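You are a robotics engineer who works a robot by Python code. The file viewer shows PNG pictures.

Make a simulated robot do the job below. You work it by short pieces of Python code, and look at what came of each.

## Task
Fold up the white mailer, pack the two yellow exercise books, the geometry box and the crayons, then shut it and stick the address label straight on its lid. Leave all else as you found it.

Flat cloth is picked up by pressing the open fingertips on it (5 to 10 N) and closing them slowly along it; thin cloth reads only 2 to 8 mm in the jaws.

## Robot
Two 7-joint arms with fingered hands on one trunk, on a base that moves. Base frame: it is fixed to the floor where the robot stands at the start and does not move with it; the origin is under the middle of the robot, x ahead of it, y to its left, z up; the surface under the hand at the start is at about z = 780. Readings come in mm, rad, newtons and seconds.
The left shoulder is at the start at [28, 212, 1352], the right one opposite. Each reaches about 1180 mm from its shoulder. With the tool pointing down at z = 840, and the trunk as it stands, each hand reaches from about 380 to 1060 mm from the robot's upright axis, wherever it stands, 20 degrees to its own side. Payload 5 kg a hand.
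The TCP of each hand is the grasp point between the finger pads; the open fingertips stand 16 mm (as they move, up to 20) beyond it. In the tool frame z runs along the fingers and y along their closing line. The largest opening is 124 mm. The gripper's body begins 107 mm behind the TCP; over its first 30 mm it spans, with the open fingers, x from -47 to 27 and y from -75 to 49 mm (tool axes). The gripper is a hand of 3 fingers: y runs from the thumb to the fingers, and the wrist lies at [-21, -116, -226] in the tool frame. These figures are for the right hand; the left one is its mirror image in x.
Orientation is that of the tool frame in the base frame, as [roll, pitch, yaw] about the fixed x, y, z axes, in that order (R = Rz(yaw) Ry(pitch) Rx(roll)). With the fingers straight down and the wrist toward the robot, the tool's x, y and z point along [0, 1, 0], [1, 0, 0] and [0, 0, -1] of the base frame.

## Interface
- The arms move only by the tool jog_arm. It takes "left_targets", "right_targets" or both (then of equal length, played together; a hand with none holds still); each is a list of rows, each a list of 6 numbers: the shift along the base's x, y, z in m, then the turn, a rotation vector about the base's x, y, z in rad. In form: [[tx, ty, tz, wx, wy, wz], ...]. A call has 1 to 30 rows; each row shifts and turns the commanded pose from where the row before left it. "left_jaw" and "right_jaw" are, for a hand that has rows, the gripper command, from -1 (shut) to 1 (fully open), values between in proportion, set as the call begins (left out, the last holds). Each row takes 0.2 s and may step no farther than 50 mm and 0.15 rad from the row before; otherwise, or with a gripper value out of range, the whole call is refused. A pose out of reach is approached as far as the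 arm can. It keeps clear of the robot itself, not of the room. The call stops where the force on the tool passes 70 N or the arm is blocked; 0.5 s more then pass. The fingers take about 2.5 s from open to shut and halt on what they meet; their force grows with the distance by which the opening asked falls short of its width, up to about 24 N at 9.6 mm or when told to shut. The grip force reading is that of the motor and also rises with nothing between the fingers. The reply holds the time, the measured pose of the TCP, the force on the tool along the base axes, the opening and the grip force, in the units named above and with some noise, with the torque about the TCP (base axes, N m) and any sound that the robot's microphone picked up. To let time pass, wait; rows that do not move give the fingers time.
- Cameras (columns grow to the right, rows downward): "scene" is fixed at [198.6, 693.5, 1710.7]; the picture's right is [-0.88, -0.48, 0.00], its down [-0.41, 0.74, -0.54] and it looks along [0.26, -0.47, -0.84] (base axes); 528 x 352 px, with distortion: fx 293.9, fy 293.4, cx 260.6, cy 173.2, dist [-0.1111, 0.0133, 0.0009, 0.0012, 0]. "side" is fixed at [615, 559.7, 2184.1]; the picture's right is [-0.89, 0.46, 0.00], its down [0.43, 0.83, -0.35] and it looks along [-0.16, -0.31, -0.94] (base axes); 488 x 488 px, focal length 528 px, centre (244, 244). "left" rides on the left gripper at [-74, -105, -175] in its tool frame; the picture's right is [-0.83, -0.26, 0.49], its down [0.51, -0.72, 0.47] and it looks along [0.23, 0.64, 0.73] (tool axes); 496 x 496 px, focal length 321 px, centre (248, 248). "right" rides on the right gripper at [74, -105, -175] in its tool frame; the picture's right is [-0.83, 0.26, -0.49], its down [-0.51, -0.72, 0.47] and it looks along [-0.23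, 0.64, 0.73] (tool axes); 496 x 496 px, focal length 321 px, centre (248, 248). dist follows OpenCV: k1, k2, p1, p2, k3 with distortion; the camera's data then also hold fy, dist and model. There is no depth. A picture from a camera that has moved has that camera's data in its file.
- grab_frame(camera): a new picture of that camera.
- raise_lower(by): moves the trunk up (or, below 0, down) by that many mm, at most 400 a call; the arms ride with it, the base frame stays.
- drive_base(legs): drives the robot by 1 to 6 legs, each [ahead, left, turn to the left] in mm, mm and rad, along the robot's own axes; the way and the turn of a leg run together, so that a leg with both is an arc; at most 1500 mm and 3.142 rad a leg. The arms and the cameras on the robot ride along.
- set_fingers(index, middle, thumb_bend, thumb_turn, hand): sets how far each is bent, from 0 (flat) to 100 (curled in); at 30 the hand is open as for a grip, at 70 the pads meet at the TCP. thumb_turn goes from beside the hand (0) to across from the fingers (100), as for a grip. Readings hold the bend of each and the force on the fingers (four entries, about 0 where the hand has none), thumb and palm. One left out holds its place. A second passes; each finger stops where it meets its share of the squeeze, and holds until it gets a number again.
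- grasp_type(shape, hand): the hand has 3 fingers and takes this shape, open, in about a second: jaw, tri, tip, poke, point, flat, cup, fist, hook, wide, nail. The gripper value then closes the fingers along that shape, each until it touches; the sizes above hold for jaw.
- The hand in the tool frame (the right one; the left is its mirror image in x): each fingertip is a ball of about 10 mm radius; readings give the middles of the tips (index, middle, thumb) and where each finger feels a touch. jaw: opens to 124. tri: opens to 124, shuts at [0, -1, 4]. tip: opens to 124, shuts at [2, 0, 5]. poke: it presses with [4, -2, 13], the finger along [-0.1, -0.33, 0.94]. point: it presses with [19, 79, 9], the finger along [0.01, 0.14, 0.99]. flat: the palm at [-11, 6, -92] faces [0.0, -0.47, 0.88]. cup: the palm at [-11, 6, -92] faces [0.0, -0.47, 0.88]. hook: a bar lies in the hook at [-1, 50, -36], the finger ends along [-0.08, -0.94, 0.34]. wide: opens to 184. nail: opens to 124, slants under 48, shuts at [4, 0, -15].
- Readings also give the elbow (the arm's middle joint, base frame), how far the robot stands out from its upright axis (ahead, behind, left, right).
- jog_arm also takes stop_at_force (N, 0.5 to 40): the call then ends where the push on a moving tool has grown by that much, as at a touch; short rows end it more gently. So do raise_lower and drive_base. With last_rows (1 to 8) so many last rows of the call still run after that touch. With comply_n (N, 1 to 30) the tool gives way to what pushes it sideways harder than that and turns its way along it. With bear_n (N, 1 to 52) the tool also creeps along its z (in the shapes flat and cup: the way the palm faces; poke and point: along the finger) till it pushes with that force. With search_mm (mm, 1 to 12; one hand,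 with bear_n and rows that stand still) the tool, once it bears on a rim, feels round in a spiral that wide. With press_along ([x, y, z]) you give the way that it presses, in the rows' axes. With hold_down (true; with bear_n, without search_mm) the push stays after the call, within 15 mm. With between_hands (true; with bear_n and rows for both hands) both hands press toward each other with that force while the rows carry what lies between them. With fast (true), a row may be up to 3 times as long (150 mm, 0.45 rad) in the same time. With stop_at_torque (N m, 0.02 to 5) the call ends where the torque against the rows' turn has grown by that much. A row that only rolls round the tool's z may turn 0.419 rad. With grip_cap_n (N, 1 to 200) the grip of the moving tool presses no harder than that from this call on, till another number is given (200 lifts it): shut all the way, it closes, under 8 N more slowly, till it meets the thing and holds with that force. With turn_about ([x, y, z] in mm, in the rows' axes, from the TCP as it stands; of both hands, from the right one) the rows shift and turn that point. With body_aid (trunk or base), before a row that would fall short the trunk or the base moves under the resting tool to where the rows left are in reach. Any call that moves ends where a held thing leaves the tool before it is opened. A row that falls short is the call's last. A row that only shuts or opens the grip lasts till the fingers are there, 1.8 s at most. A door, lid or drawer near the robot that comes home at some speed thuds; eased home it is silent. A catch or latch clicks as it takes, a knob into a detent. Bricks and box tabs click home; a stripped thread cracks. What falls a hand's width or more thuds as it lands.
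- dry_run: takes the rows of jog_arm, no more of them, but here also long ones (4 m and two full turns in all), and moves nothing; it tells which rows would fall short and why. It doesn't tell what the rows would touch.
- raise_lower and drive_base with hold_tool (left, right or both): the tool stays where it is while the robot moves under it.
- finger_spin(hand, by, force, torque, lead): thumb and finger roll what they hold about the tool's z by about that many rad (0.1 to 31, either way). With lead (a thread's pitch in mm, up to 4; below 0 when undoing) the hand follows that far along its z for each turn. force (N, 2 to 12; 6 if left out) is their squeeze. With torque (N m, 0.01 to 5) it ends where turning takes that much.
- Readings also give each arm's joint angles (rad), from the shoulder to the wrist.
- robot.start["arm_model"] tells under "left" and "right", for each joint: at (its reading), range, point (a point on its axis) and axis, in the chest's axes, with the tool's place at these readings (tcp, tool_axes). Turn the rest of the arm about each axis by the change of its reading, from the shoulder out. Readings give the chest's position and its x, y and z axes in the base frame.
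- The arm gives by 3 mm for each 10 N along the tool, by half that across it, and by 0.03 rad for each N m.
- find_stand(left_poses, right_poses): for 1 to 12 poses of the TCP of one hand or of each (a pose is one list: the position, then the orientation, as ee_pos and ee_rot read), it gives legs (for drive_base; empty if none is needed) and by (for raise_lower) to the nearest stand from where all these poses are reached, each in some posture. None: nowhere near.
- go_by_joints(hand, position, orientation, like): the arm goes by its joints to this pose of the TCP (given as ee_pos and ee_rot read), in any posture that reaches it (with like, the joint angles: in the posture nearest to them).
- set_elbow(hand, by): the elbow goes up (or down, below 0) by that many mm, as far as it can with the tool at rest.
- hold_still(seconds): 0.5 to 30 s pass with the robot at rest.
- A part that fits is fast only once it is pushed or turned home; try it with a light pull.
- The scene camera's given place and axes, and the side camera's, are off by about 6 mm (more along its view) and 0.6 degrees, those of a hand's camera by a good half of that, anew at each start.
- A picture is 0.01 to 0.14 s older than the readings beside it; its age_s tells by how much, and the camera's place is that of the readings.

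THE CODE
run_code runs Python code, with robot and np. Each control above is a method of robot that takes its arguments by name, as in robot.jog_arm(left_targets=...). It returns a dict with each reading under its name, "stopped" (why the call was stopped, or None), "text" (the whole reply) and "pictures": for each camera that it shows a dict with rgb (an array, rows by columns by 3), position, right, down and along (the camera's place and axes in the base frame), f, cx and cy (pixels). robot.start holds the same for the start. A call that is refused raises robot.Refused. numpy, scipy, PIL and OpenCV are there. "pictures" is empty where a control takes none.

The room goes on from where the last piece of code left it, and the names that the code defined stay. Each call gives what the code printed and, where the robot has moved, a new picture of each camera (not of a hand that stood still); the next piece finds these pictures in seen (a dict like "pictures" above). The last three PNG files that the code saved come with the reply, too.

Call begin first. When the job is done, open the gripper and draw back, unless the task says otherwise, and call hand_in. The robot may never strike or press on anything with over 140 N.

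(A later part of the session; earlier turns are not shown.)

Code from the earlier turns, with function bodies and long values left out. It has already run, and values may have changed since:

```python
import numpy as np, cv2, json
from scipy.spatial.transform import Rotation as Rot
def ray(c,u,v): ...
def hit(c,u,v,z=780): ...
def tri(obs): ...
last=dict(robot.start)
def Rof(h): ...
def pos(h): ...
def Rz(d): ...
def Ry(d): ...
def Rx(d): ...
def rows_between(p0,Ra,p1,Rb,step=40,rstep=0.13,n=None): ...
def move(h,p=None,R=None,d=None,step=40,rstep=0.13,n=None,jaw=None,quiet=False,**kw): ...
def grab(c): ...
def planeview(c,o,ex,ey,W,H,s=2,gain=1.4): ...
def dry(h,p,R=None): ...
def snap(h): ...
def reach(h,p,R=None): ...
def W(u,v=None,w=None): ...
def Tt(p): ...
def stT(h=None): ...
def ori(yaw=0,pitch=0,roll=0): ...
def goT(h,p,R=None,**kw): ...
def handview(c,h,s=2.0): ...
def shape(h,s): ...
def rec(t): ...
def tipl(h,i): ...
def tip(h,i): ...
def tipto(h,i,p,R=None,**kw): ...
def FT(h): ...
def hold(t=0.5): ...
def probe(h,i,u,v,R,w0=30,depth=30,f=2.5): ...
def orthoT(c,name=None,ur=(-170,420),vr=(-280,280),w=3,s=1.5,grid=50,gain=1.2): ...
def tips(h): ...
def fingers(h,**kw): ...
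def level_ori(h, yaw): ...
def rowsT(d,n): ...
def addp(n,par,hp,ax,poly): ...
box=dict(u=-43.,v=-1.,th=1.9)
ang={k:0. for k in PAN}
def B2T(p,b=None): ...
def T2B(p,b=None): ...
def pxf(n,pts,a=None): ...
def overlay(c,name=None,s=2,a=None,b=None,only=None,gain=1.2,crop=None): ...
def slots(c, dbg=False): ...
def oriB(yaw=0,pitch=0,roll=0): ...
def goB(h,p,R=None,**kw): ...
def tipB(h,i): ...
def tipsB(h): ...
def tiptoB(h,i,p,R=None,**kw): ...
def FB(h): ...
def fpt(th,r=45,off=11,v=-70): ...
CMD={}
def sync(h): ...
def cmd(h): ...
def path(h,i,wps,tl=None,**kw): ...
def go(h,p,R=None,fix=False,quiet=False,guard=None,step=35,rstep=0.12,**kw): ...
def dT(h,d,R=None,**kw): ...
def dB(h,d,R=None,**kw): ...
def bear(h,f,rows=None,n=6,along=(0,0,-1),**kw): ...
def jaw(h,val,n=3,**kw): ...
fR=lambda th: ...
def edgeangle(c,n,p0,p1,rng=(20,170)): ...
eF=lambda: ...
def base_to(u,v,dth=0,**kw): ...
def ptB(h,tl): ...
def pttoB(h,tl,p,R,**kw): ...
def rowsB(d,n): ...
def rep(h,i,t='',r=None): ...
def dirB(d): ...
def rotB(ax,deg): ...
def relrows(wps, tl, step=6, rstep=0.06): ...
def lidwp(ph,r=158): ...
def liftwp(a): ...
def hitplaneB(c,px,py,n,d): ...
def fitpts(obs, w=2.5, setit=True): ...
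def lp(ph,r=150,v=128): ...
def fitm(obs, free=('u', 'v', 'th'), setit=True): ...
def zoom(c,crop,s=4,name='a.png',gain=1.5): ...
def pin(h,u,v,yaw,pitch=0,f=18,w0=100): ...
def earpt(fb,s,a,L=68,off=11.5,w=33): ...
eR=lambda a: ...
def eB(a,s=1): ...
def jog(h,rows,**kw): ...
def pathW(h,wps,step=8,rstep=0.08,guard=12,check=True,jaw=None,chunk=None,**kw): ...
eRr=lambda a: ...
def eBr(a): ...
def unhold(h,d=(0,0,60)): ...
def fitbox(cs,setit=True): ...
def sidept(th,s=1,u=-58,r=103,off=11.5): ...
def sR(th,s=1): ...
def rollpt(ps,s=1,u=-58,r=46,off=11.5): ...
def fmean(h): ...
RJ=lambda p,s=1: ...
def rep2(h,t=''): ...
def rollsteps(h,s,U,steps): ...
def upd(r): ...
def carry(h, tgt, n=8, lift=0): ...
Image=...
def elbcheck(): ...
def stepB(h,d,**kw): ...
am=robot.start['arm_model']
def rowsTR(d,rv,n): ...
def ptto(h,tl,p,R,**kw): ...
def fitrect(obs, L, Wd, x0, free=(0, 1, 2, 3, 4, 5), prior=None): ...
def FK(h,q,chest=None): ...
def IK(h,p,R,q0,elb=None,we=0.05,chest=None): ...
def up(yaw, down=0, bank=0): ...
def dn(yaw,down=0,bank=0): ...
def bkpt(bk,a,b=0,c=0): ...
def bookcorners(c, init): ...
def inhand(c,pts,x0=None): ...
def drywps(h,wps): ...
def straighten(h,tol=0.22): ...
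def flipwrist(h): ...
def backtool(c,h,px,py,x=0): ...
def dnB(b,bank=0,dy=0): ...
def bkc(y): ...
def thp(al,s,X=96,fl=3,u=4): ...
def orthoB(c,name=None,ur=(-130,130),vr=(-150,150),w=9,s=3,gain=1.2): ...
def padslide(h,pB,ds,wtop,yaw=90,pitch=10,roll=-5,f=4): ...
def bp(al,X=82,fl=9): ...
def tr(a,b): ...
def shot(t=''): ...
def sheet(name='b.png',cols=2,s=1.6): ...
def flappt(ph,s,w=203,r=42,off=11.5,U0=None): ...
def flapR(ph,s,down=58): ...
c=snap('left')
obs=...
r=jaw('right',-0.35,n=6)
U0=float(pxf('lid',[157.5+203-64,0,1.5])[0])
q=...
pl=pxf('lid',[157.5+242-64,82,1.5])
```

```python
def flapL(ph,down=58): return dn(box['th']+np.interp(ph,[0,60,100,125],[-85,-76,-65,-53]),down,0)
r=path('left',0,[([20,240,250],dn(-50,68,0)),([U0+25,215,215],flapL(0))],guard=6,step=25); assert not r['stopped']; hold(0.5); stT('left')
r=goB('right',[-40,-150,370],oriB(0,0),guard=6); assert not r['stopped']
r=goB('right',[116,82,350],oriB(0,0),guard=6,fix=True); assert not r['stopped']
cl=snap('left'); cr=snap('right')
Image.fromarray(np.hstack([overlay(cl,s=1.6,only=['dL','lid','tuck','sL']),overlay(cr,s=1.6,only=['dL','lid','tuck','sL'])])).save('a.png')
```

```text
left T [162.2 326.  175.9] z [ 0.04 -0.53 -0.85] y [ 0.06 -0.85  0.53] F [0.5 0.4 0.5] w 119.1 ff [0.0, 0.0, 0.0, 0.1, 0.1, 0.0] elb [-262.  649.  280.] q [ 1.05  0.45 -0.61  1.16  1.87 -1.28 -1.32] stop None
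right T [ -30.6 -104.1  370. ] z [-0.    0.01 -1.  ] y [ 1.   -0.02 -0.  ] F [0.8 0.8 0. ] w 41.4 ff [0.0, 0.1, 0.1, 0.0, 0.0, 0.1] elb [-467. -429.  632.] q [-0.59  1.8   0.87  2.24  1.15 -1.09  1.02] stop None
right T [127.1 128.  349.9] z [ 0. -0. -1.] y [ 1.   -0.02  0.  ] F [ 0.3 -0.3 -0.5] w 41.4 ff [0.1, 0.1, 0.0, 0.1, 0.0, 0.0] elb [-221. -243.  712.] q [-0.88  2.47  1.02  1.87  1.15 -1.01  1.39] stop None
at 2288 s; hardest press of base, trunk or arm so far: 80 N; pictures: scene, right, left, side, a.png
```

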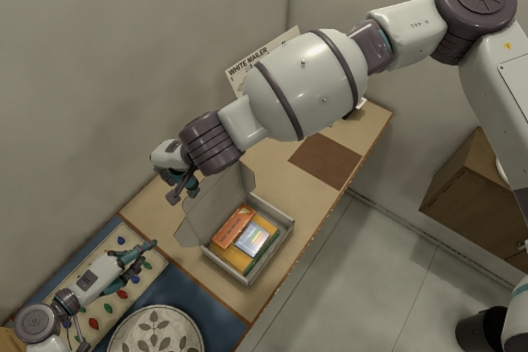

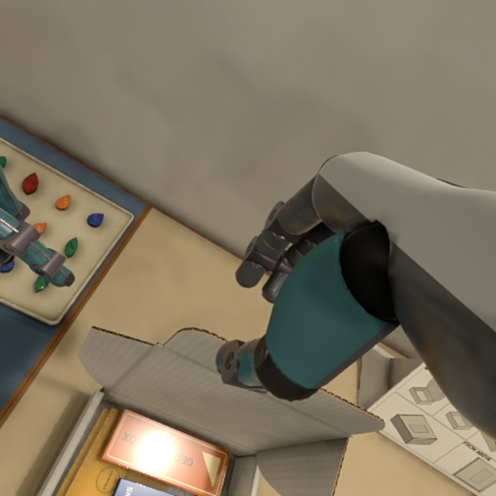

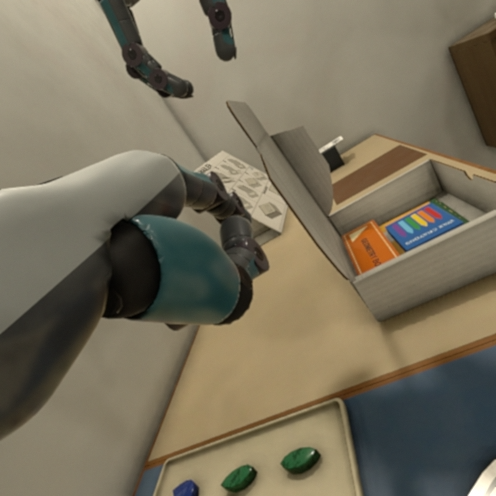

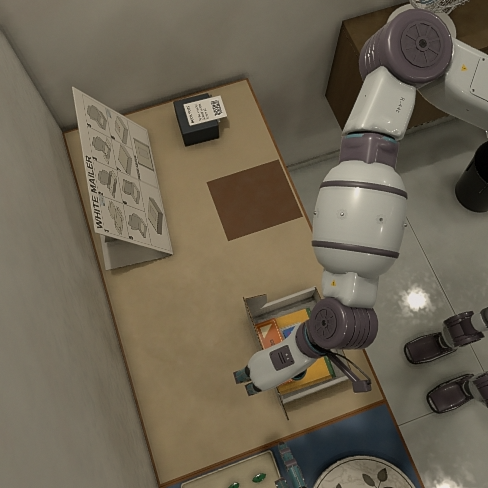

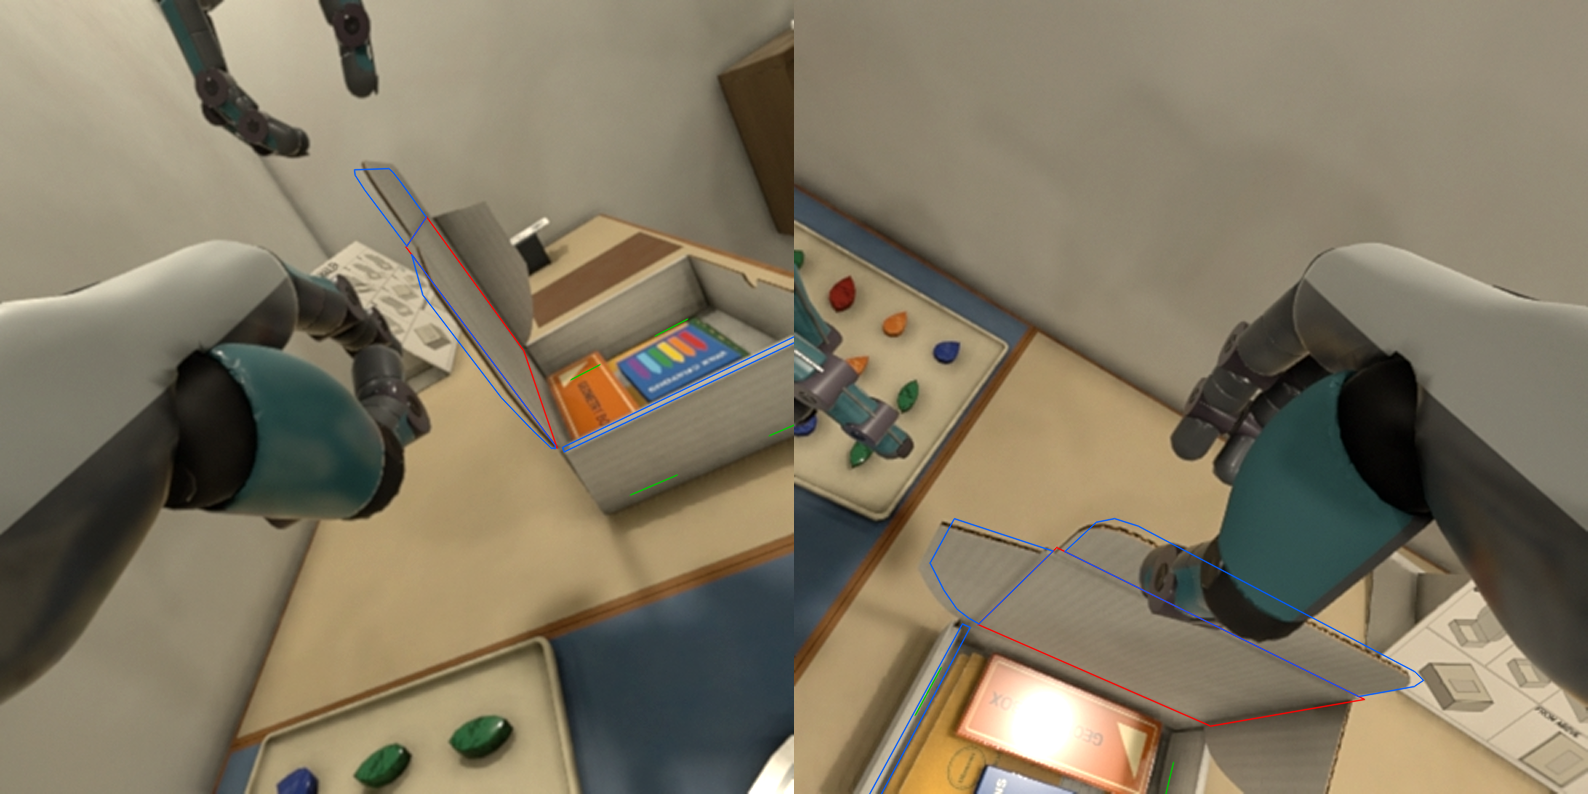

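```python
r=upd(robot.set_elbow(hand='right',by=-260)); print(r['stopped']); hold(0.5); CMD.pop('right',None); stT('right'); elbcheck()
ang['lid']=-2.6; box['v']+=2
pl=pxf('lid',[157.5+242-64,82,1.5]); print(pl)
r=goB('right',[pl[0]+4,82,320],oriB(0,0),guard=4,fix=True); assert not r['stopped']
r=goB('right',[pl[0],82,243],oriB(0,0),guard=4,fix=True); assert not r['stopped']
cl=snap('left'); cr=snap('right')
Image.fromarray(np.hstack([overlay(cl,s=1.6,only=['dL','lid','tuck','sL']),overlay(cr,s=1.6,only=['dL','lid','tuck','sL'])])).save('a.png')
```

```text
None
right T [128.4 127.1 349.4] z [ 0. -0. -1.] y [ 1.   -0.02  0.  ] F [ 0.4 -1.   0.6] w 41.4 ff [0.0, 0.0, 0.0, 0.0, 0.1, 0.0] elb [-217. -272.  617.] q [-1.16  2.38  1.39  1.87  1.04 -1.23  1.27] stop None
[107.26748788  82.         241.63923861]
right T [124.2 129.7 320.8] z [-0.    0.01 -1.  ] y [ 1.   -0.02 -0.  ] F [-0.5 -0.1 -0.3] w 41.4 ff [0.0, 0.0, 0.1, 0.1, 0.0, 0.1] elb [-216. -264.  636.] q [-1.09  2.4   1.24  1.87  1.04 -1.13  1.34] stop None
right T [119.7 130.1 242.5] z [-0.   -0.01 -1.  ] y [ 1.   -0.02 -0.  ] F [-0.4  1.1 -0.5] w 41.4 ff [0.0, 0.0, 0.0, 0.0, 0.0, 0.0] elb [-198. -239.  640.] q [-1.07  2.47  1.04  1.86  0.94 -1.    1.49] stop None
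at 2299 s; hardest press of base, trunk or arm so far: 80 N; pictures: scene, right, side, a.png
```

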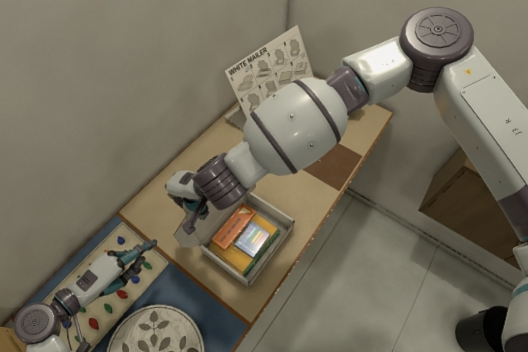

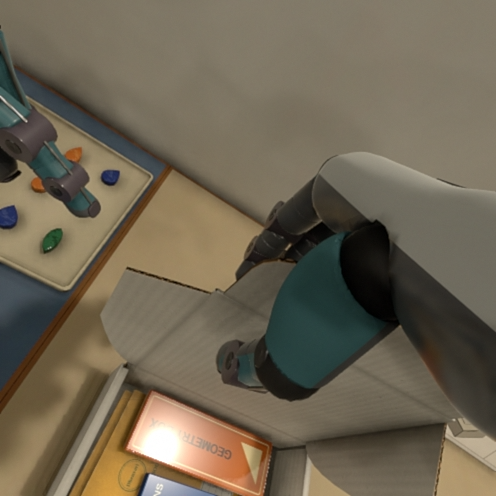

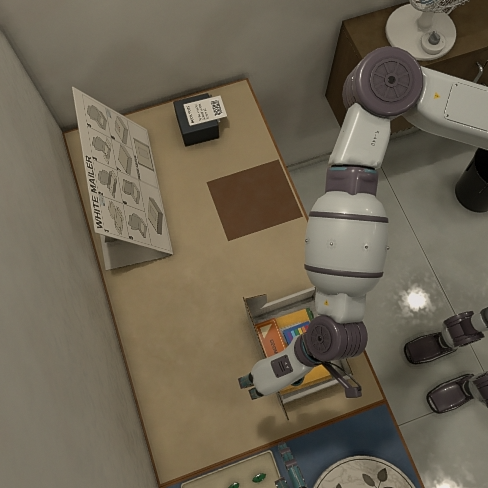

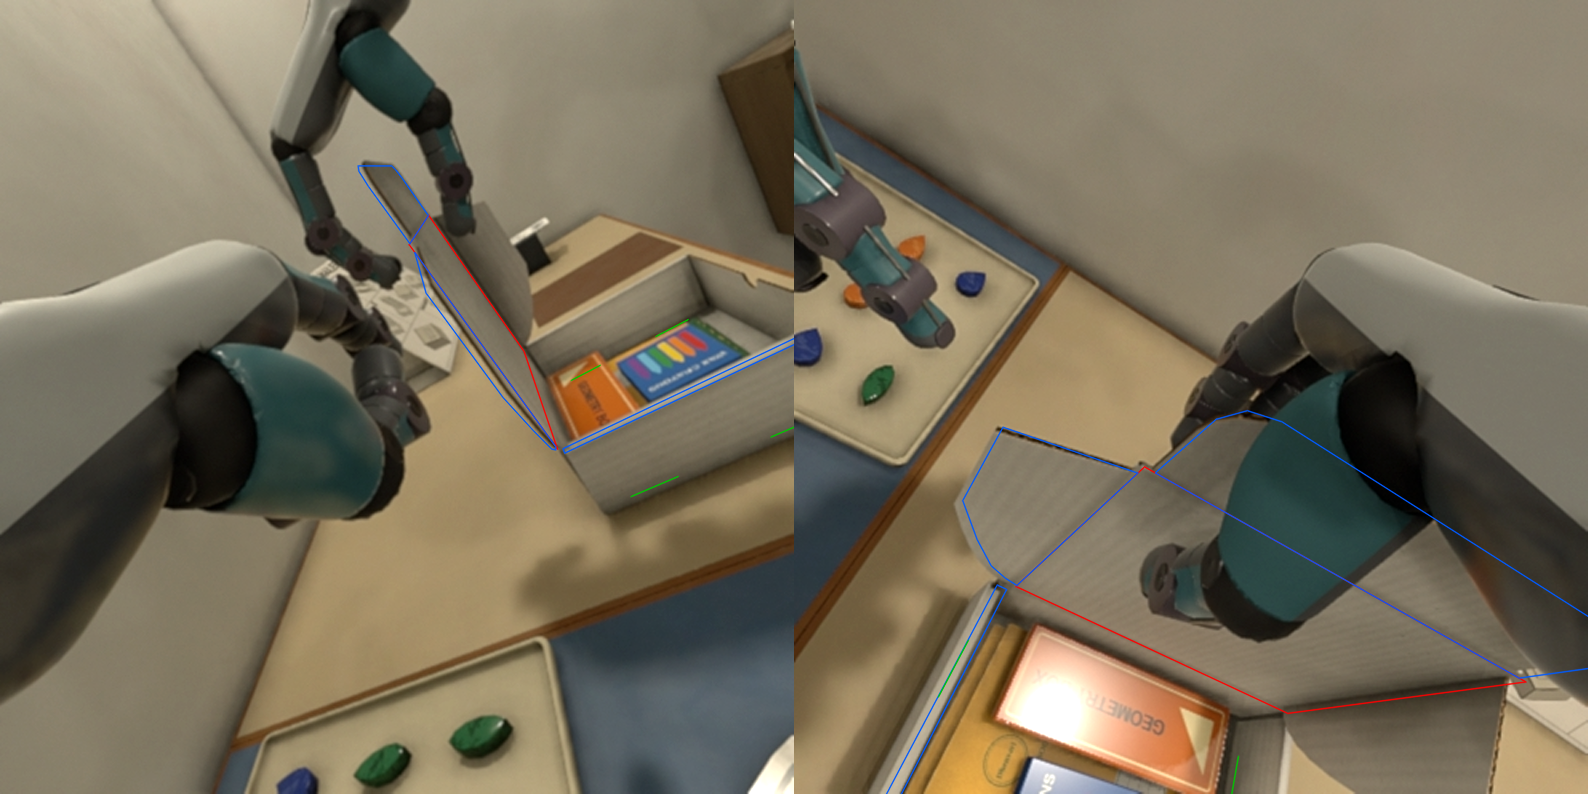

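```python
r=jaw('right',-1,n=8); print(last['right_grip_width'],last['right_finger forces'],FB('right').round(1))
r=bear('right',8,n=10,hold_down=True); print(T2B(Tt(pos('right'))).round(1),FB('right').round(1),r['stopped'])
U0=float(pxf('lid',[157.5+203-64,0,1.5])[0]); print(U0)
r=path('left',0,[([U0+20,156,203],flapL(0))],guard=4,step=8); assert not r['stopped']; hold(0.5); rep('left',0,'behind')
for ph in [0,15,30,45,60]:
    r=path('left',0,[(flappt(ph,1,U0=U0),flapL(ph))],guard=8,step=4); hold(0.5); rep('left',0,str(ph))
    if r['stopped']: break
cl=snap('left'); cr=snap('right'); ang['dL']=60
Image.fromarray(np.hstack([overlay(cl,s=1.6,only=['dL','lid','tuck','sL']),overlay(cr,s=1.6,only=['dL','lid','tuck','sL'])])).save('a.png')
```

```text
0.0 [15.8, 8.4, 0.0, 0.1, 24.0, 0.1] [ 0.  -0.2  0.9]
[107.3  84.4 242.3] [0.1 1.8 8.7] None
104.81865761690477
behind pt [124.4 154.4 203.4] F [-0.5  0.4  0.9] ff [0.0, 0.0, 0.1, 0.0, 0.1, 0.0] touch None | other F [0.5 0.9 8.2]
0 pt [116.9 152.9 204.8] F [-0.6 -0.2  0.5] ff [0.1, 0.1, 0.1, 0.0, 0.1, 0.0] touch None | other F [0.7 1.3 8.4]
15 pt [105.1 153.3 203.3] F [ 2.3 -0.9  0.7] ff [1.7, 0.1, 0.1, 0.0, 0.0, 0.0] touch [[-30.0, 75.0, -21.6], None, None] | other F [-1.   1.3  7.6]
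30 pt [ 96.  152.9 203.6] F [ 4.2  1.1 -0.4] ff [3.7, 0.1, 0.0, 0.1, 0.0, 0.1] touch [[-25.9, 79.4, 0.7], None, None] | other F [-2.3  1.5  7.1]
45 pt [ 84.5 149.6 202.4] F [3.4 2.  2. ] ff [4.8, 0.1, 0.0, 0.0, 0.0, 0.1] touch [[-26.1, 83.6, 8.2], None, None] | other F [-3.8  0.8  7.2]
60 pt [ 74.4 142.9 203.5] F [ 2.5  3.6 -1. ] ff [3.8, 0.0, 0.0, 0.0, 0.1, 0.1] touch [[-25.9, 85.6, 7.7], None, None] | other F [-0.7  0.6  7.5]
at 2317 s; hardest press of base, trunk or arm so far: 80 N; pictures: scene, right, left, side, a.png
```

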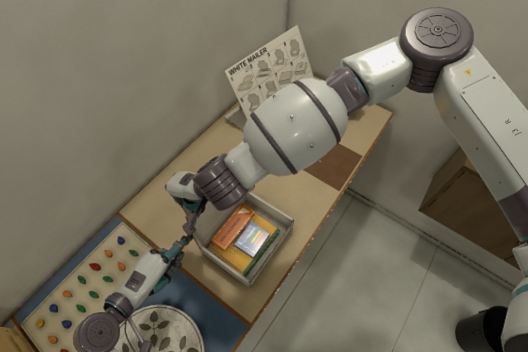

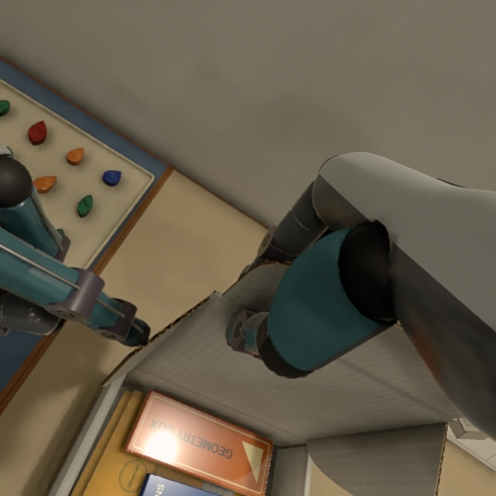

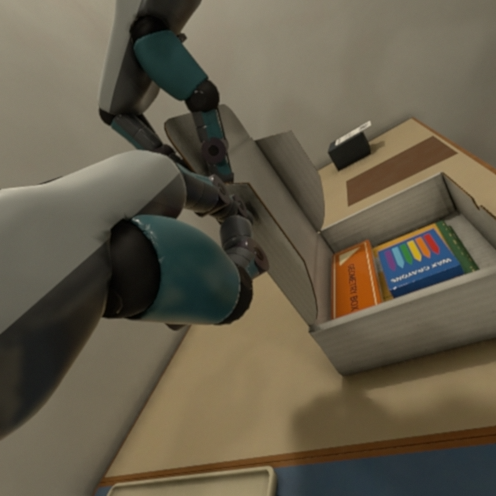

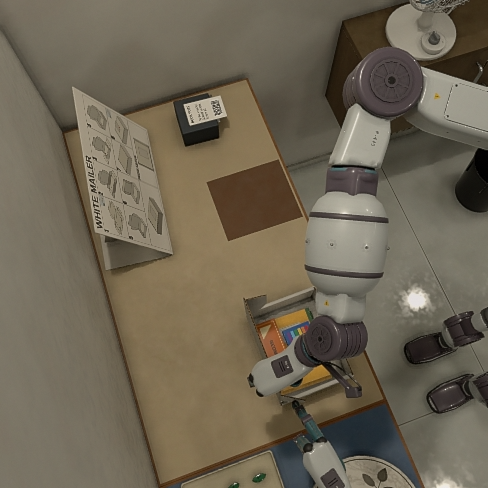

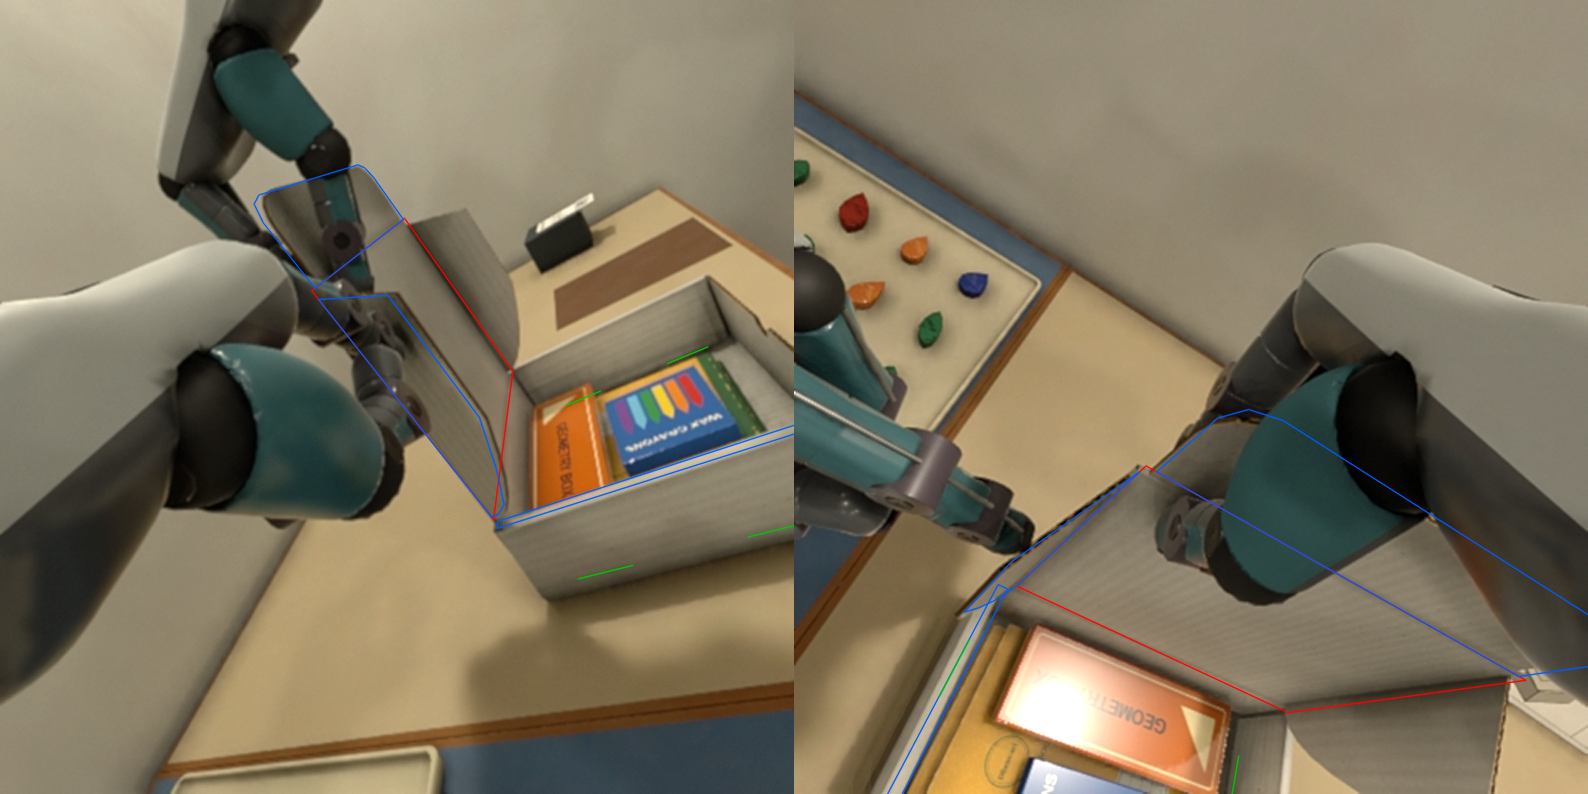

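```python
for ph in [75,90,102,112,120]:
    r=path('left',0,[(flappt(ph,1,U0=U0),flapL(ph))],guard=8,step=4); hold(0.5); rep('left',0,str(ph))
    if r['stopped']: break
cl=snap('left'); cr=snap('right'); ang['dL']=120
Image.fromarray(np.hstack([overlay(cl,s=1.6,only=['dL','lid','tuck','sL']),overlay(cr,s=1.6,only=['dL','lid','tuck','sL'])])).save('a.png')
```

```text
75 pt [ 67.8 132.9 205.7] F [ 1.3  2.1 -0.9] ff [2.8, 0.0, 0.0, 0.0, 0.0, 0.0] touch [[-25.2, 84.6, 7.2], None, None] | other F [-1.   1.4  8.6]
90 pt [ 61.9 122.7 204.9] F [-0.5  2.6  1.3] ff [2.2, 0.0, 0.0, 0.0, 0.0, 0.1] touch [[-26.7, 84.3, 7.2], None, None] | other F [-0.3  3.2  8.3]
102 pt [ 62.5 114.9 204.6] F [ 0.4  2.3 -0.1] ff [2.6, 0.0, 0.0, 0.0, 0.0, 0.1] touch [[-25.2, 85.1, 8.2], None, None] | other F [1.  1.5 7.9]
112 pt [ 62.5 108.1 202.8] F [-0.9  3.8 -0.5] ff [3.6, 0.1, 0.1, 0.0, 0.0, 0.0] touch [[-14.2, 86.6, 7.8], None, None] | other F [1.  0.1 7.8]
120 pt [ 63.3  98.  206.4] F [-0.7  2.4  0.2] ff [3.2, 0.1, 0.0, 0.1, 0.0, 0.1] touch [[-15.7, 87.4, 7.3], None, None] | other F [0.2 0.6 7.2]
at 2325 s; hardest press of base, trunk or arm so far: 80 N; pictures: scene, left, side, a.png
```

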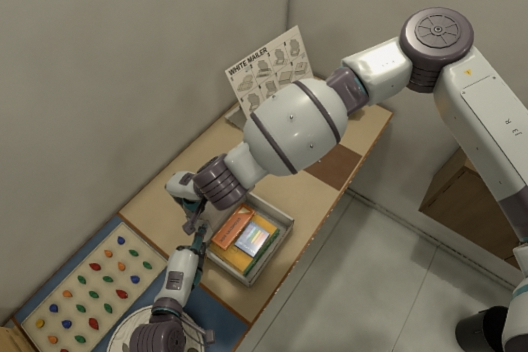

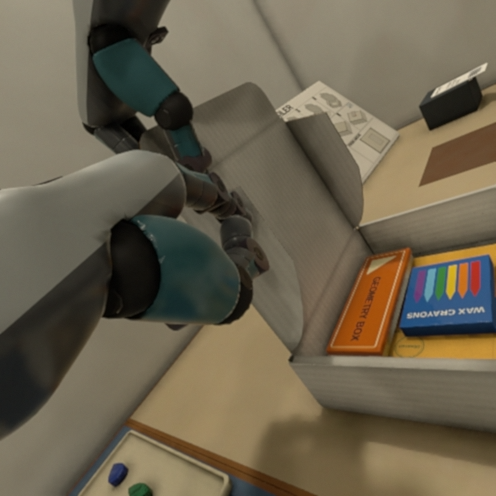

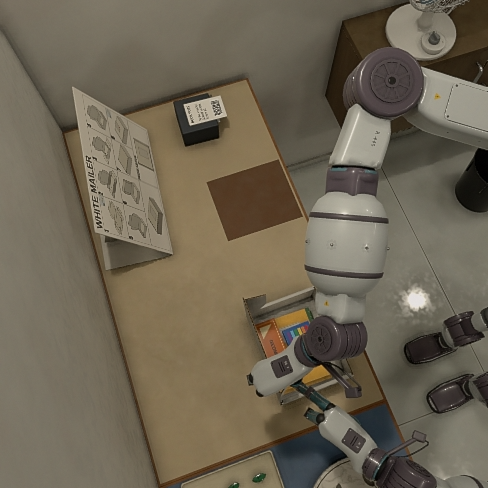

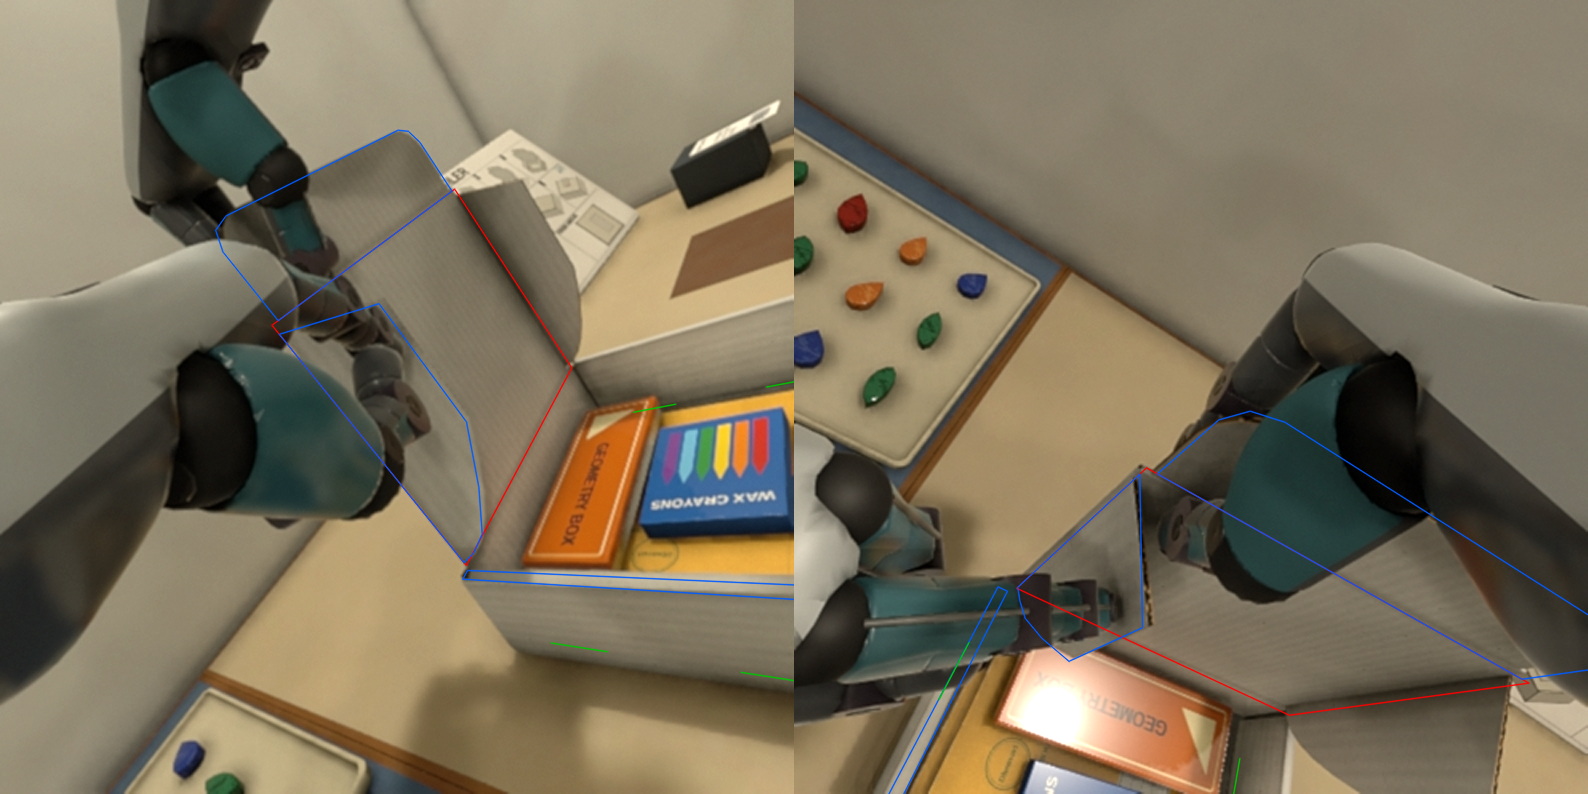

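```python
for ph in [108,95,82,70]:
    r=path('left',0,[(flappt(ph,1,U0=U0),flapL(ph))],guard=8,step=6); hold(0.5); rep('left',0,str(ph))
    if r['stopped']: break
hold(1)
cl=snap('left'); cr=snap('right'); ang['dL']=89
Image.fromarray(np.hstack([overlay(cl,s=1.6,only=['dL','lid','tuck','sL']),overlay(cr,s=1.6,only=['dL','lid','tuck','sL','dR'])])).save('a.png')
```

```text
108 pt [ 61.7 109.  203.3] F [ 0.3  0.9 -0.3] ff [1.0, 0.0, 0.0, 0.0, 0.0, 0.0] touch [[-25.2, 86.1, 6.8], None, None] | other F [1.  0.8 7.6]
95 pt [ 60.7 120.3 203.7] F [-0.1  0.9 -0.7] ff [0.9, 0.0, 0.0, 0.0, 0.0, 0.0] touch [[-24.9, 85.0, 8.4], None, None] | other F [0.3 0.7 7.7]
82 pt [ 64.6 127.  203.9] F [0.5 0.2 0.7] ff [0.0, 0.0, 0.1, 0.0, 0.0, 0.0] touch None | other F [0.3 0.7 8.6]
70 pt [ 70.4 136.9 202.5] F [-0.2  0.7  0.6] ff [0.1, 0.0, 0.0, 0.0, 0.0, 0.1] touch None | other F [-0.5  0.6  7.6]
at 2333 s; hardest press of base, trunk or arm so far: 80 N; pictures: scene, left, side, a.png
```

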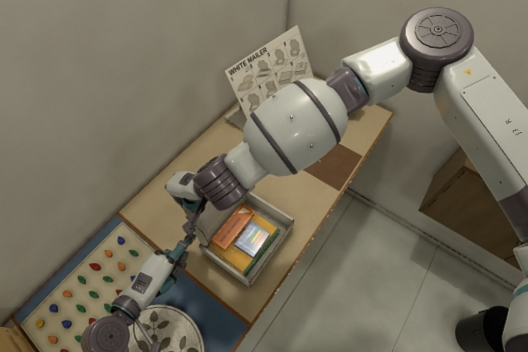

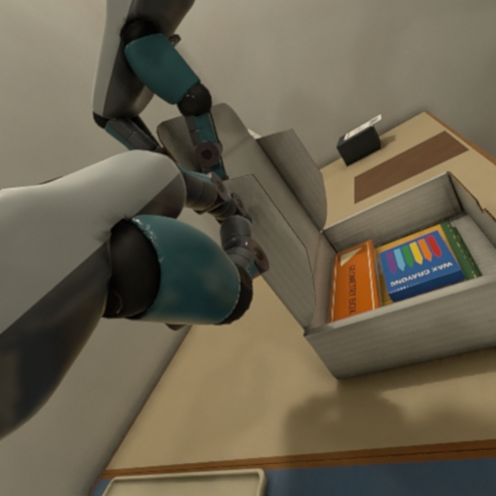

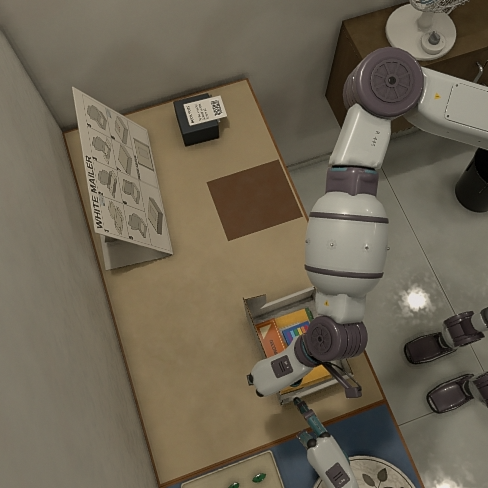

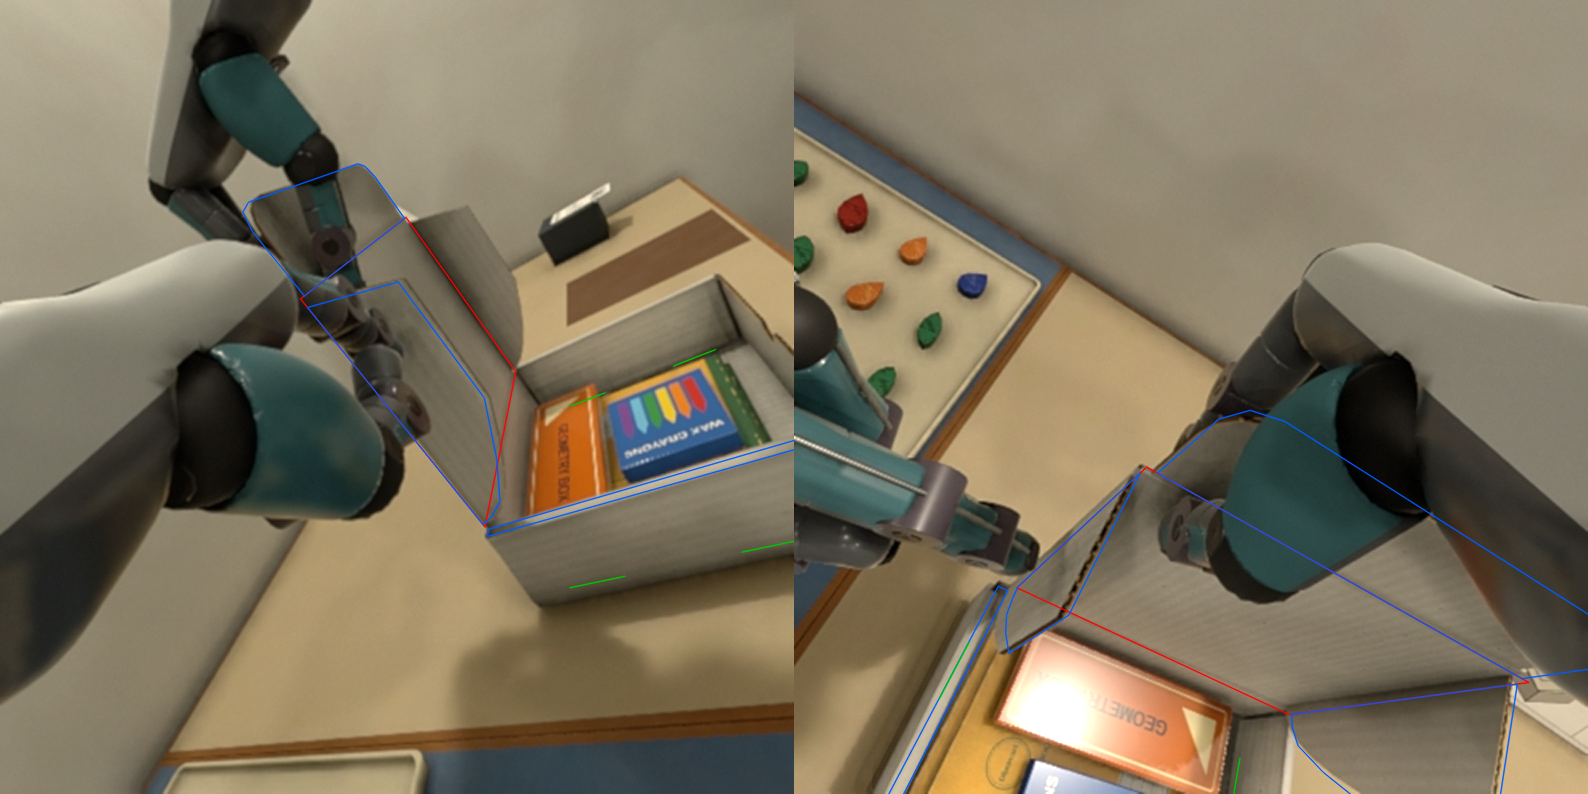

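```python
r=path('left',0,[([70,215,215],flapL(30))],guard=6,step=20); assert not r['stopped']; hold(0.5)
r=jaw('right',-0.35,n=8); print(r['stopped'],last['right_grip_width'],FB('right').round(1))
unhold('right',(0,0,105)); stT('right')
r=goT('right',[0,-20,350],ori(0,15),guard=6); assert not r['stopped']
q=np.array(last['right_joint angles']); p,R=cmd('right')
for e in [(-450,-400,450),(-450,-350,300),(-450,-250,200),(-450,-100,120)]:
    q,i=IK('right',p,R,q,elb=np.array(e)); print(e,q.round(2),i)
print(am['right']['range'])
```

```text
None 41.4 [-0.1 -0.3  0.9]
right T [121.9 130.7 339.5] z [-0.   -0.01 -1.  ] y [ 1.   -0.02 -0.  ] F [-0.4 -0.2  0.3] w 41.4 ff [0.0, 0.0, 0.1, 0.1, 0.1, 0.0] elb [-221. -248.  694.] q [-0.92  2.45  1.07  1.88  1.12 -1.05  1.39] stop None
right T [ -1.8 -18.4 350.6] z [ 0.26 -0.   -0.97] y [ 0.97 -0.    0.26] F [ 0.8 -1.   1. ] w 41.4 ff [0.0, 0.0, 0.0, 0.1, 0.0, 0.0] elb [-399. -404.  651.] q [-0.77  1.95  0.89  2.34  0.65 -1.04  1.48] stop None
(-450, -400, 450) [-1.1   1.89  1.26  2.34  0.65 -1.12  1.36] {'err': 0.2, 'rerr': 0.0, 'elbow': array([-405., -413.,  593.]), 'wrist': array([-170.,  -42.,  538.])}
(-450, -350, 300) [-1.1   1.89  1.26  2.34  0.65 -1.12  1.36] {'err': 0.2, 'rerr': 0.0, 'elbow': array([-405., -413.,  593.]), 'wrist': array([-170.,  -42.,  538.])}
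(-450, -250, 200) [-1.1   1.89  1.26  2.34  0.65 -1.12  1.36] {'err': 0.2, 'rerr': 0.0, 'elbow': array([-405., -413.,  593.]), 'wrist': array([-170.,  -42.,  538.])}
(-450, -100, 120) [-1.1   1.89  1.26  2.34  0.65 -1.12  1.36] {'err': 0.1, 'rerr': 0.0, 'elbow': array([-405., -413.,  593.]), 'wrist': array([-170.,  -41.,  538.])}
[[-1.15192, 2.96706], [-0.40143, 2.56563], [-2.56563, 2.56563], [0.03491, 2.51327], [-2.86234, 2.86234], [-2.00713, 2.00713], [-3.00197, 3.00197]]
at 2352 s; hardest press of base, trunk or arm so far: 80 N; pictures: scene, right, left, side
```

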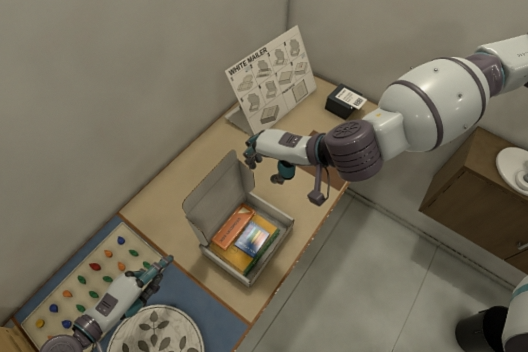

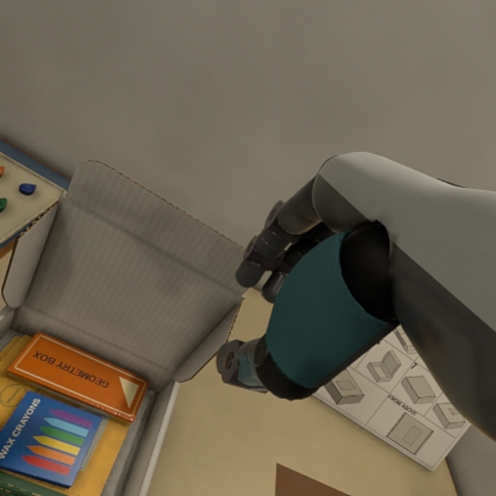

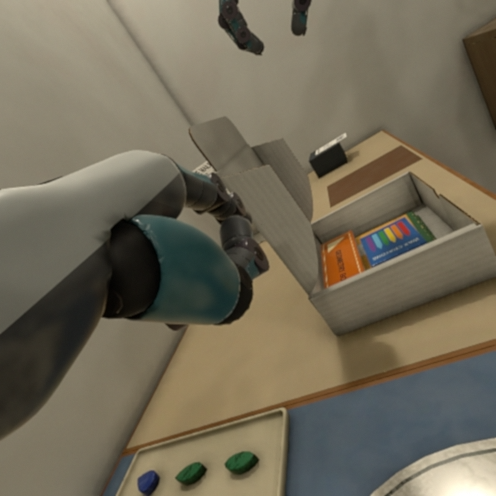

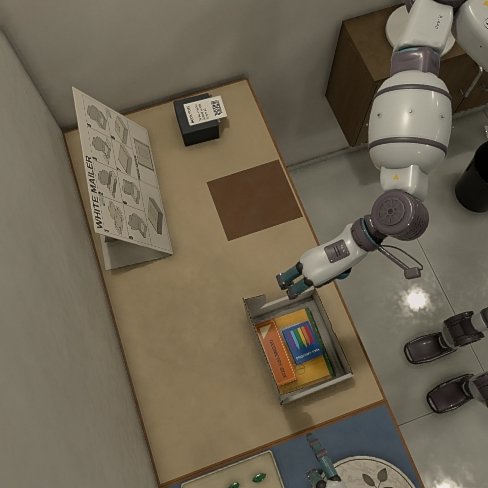

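```python
q=np.array(last['right_joint angles']); p=W(-20,-60,300); R=ori(0,25)
qt,i=IK('right',p,R,np.array([0.9,0.3,0.5,2.1,0.0,-1.2,0.3]),elb=np.array([-450,-170,150])); print(qt.round(2),i)
for f in np.linspace(0,1,9):
    a,b,pts=FK('right',q+(qt-q)*f); print(round(f,2),'tcp',Tt(a).round(0),'elb',Tt(pts[3]).round(0),'sh',Tt(pts[1]).round(0))
print(last['stands out'],last['trunk travel left (down, up)'])
```

```text
[ 0.35  0.41  0.13  2.4   0.33 -1.4   0.23] {'err': 0.2, 'rerr': 0.0, 'elbow': array([-513., -166.,  134.]), 'wrist': array([-220.,  -81.,  456.])}
0.0 tcp [ -3. -19. 351.] elb [-401. -404.  651.] sh [-591.   28.  566.]
0.12 tcp [ -11. -119.  372.] elb [-481. -436.  618.] sh [-591.   28.  566.]
0.25 tcp [ -32. -196.  376.] elb [-551. -450.  561.] sh [-591.   28.  566.]
0.38 tcp [ -57. -245.  362.] elb [-603. -445.  487.] sh [-591.   28.  566.]
0.5 tcp [ -75. -263.  337.] elb [-632. -422.  403.] sh [-591.   28.  566.]
0.62 tcp [ -80. -250.  308.] elb [-635. -380.  317.] sh [-591.   28.  566.]
0.75 tcp [ -70. -209.  286.] elb [-614. -322.  238.] sh [-591.   28.  566.]
0.88 tcp [ -48. -144.  281.] elb [-571. -249.  175.] sh [-591.   28.  566.]
1.0 tcp [-20. -60. 300.] elb [-513. -166.  134.] sh [-591.   28.  566.]
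[769.0, 260.0, 558.0, 735.0] [-528.0, 35.0]
at 2352 s; hardest press of base, trunk or arm so far: 80 N; pictures: none, as the robot has not moved
```

```python
r=base_to(-625,310); assert not r['stopped']
stT('left'); stT('right')
p=W(-20,-60+70,330); R=ori(0,25)
qt,i=IK('right',p,R,qt,elb=np.array([-450,-100,170])); print(qt.round(2),i)
r=upd(robot.go_by_joints(hand='right',position=list(p),orientation=list(Rot.from_matrix(R).as_euler('xyz')),like=list(qt)))
print(r['stopped'],[l for l in r['text'].split('\n') if 'lean' in l]); hold(0.5); CMD.clear(); stT('right')
```

```text
base [-623.1  311.2    0. ] 0.8 None [769.0, 260.0, 558.0, 735.0]
left T [ 95.  402.8 172.3] z [ 0.08 -0.52 -0.85] y [ 0.13 -0.84  0.53] F [ 0.3 -1.2 -0.3] w 119.1 ff [0.0, 0.1, 0.0, 0.0, 0.1, 0.1] elb [-330.  775.  256.] q [ 0.9   0.59 -0.62  1.47  1.87 -1.11 -1.17] stop None
right T [ -1.2  53.4 350.5] z [ 0.26 -0.   -0.97] y [ 0.97 -0.    0.26] F [ 0.1 -0.5 -0.1] w 41.4 ff [0.0, 0.0, 0.0, 0.0, 0.1, 0.0] elb [-397. -336.  651.] q [-0.77  1.95  0.89  2.34  0.65 -1.04  1.48] stop None
[ 0.41  0.44  0.14  2.42  0.36 -1.48  0.24] {'err': 0.1, 'rerr': 0.0, 'elbow': array([-486., -104.,  143.]), 'wrist': array([-220.,  -11.,  486.])}
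None []
right T [-20.   10.4 330.5] z [ 0.42  0.   -0.91] y [ 0.91 -0.    0.42] F [ 0.  -0.1  0.4] w 41.4 ff [0.1, 0.1, 0.0, 0.0, 0.1, 0.0] elb [-504. -322.  350.] q [ 0.44  1.1  -0.22  2.42  0.4  -1.2   0.92] stop None
at 2360 s; hardest press of base, trunk or arm so far: 80 N; pictures: scene, right, left, side
```

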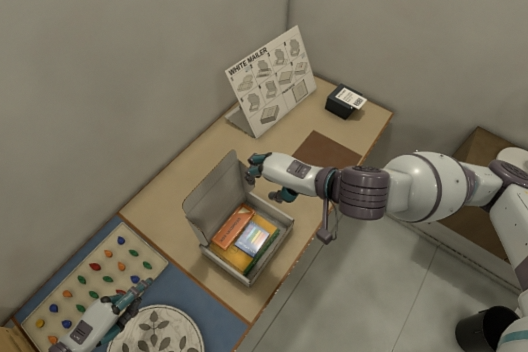

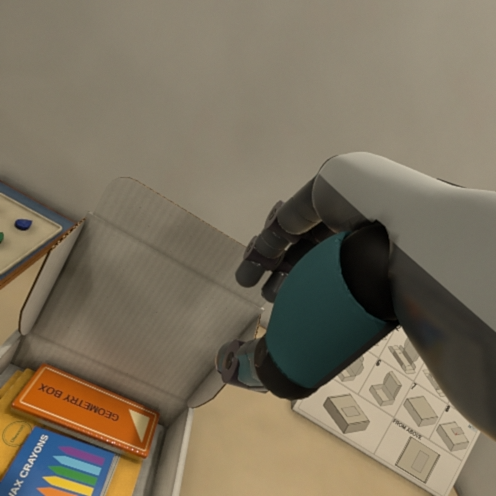

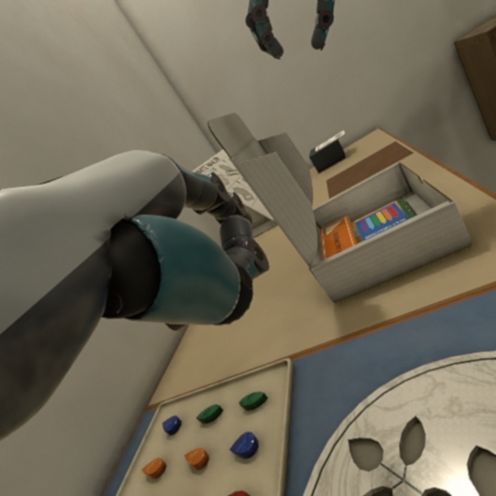

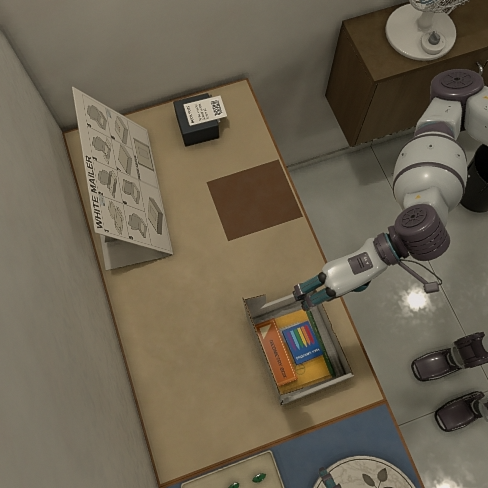

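```python
def chain(al,ph,r=0,off=0,s=0,v=0):
    # point r along the tuck (off = outward), or s back along the lid
    a=np.radians(al); H=np.array([96.1,64.0]); e=np.array([-np.cos(a),np.sin(a)]); C=H+183.5*e
    if s: q=C-s*e+off*np.array([np.sin(a),np.cos(a)])
    else:
        t=np.radians(180-al+ph); d=np.array([np.cos(t),np.sin(t)]); q=C+r*d+off*np.array([d[1],-d[0]])
    return np.array([q[0],v,q[1]])
print(chain(93.6,0,36),pxf('tuck',[377,0,1.5]),chain(18,101,32,11.5),chain(18,101,s=25,off=11.5))
seq=[(93.6,0),(95,15),(98,35),(101,55),(104,75),(105,88)]
wps=[(W(B2T([112,0,350])),oriB(0,-3.6))]+[(W(B2T(chain(a,p,37))),oriB(0,p-a+90)) for a,p in seq]
print(drywps('right',wps))
q=np.array(last['right_joint angles'])
for p,R in wps:
    q,i=IK('right',p,R,q); print(q.round(2),i)
```

```text
[109.88251904   0.         283.06686689] [109.87329444   0.         283.05734784] [-93.73297047   0.          90.34463906] [-51.0887624    0.         123.91634355]
8
every row is in reach
right fingertips at the last pose, as now bent (base frame): [[517.0, 410.0, 1059.0], [514.0, 387.0, 1059.0], [497.0, 404.0, 1001.0]]
[ 1.1   0.69 -0.49  1.84  0.73 -1.72  0.57] {'err': 0.0, 'rerr': 0.0, 'elbow': array([-280., -187.,  339.]), 'wrist': array([ 22.,  28., 582.])}
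[ 1.    0.7  -0.5   1.84  0.68 -1.62  0.58] {'err': 0.0, 'rerr': 0.0, 'elbow': array([-306., -191.,  311.]), 'wrist': array([ 20.,  28., 516.])}
[ 0.86  0.76 -0.46  1.99  0.52 -1.43  0.64] {'err': 0.0, 'rerr': 0.0, 'elbow': array([-353., -212.,  289.]), 'wrist': array([-37.,  28., 485.])}
[ 0.67  0.77 -0.4   2.09  0.24 -1.15  0.73] {'err': 0.0, 'rerr': 0.0, 'elbow': array([-413., -220.,  255.]), 'wrist': array([-90.,  29., 427.])}
[ 0.46  0.69 -0.31  2.11 -0.12 -0.84  0.83] {'err': 0.0, 'rerr': 0.0, 'elbow': array([-476., -192.,  203.]), 'wrist': array([-124.,   30.,  353.])}
[ 0.29  0.41 -0.12  2.03 -0.49 -0.41  0.86] {'err': 0.0, 'rerr': 0.0, 'elbow': array([-538.,  -87.,  127.]), 'wrist': array([-134.,   30.,  268.])}
[ 0.25  0.12  0.08  1.92 -0.61  0.    0.74] {'err': 0.0, 'rerr': 0.0, 'elbow': array([-558.,   41.,   90.]), 'wrist': array([-130.,   30.,  207.])}
at 2360 s; hardest press of base, trunk or arm so far: 80 N; pictures: scene, side
```

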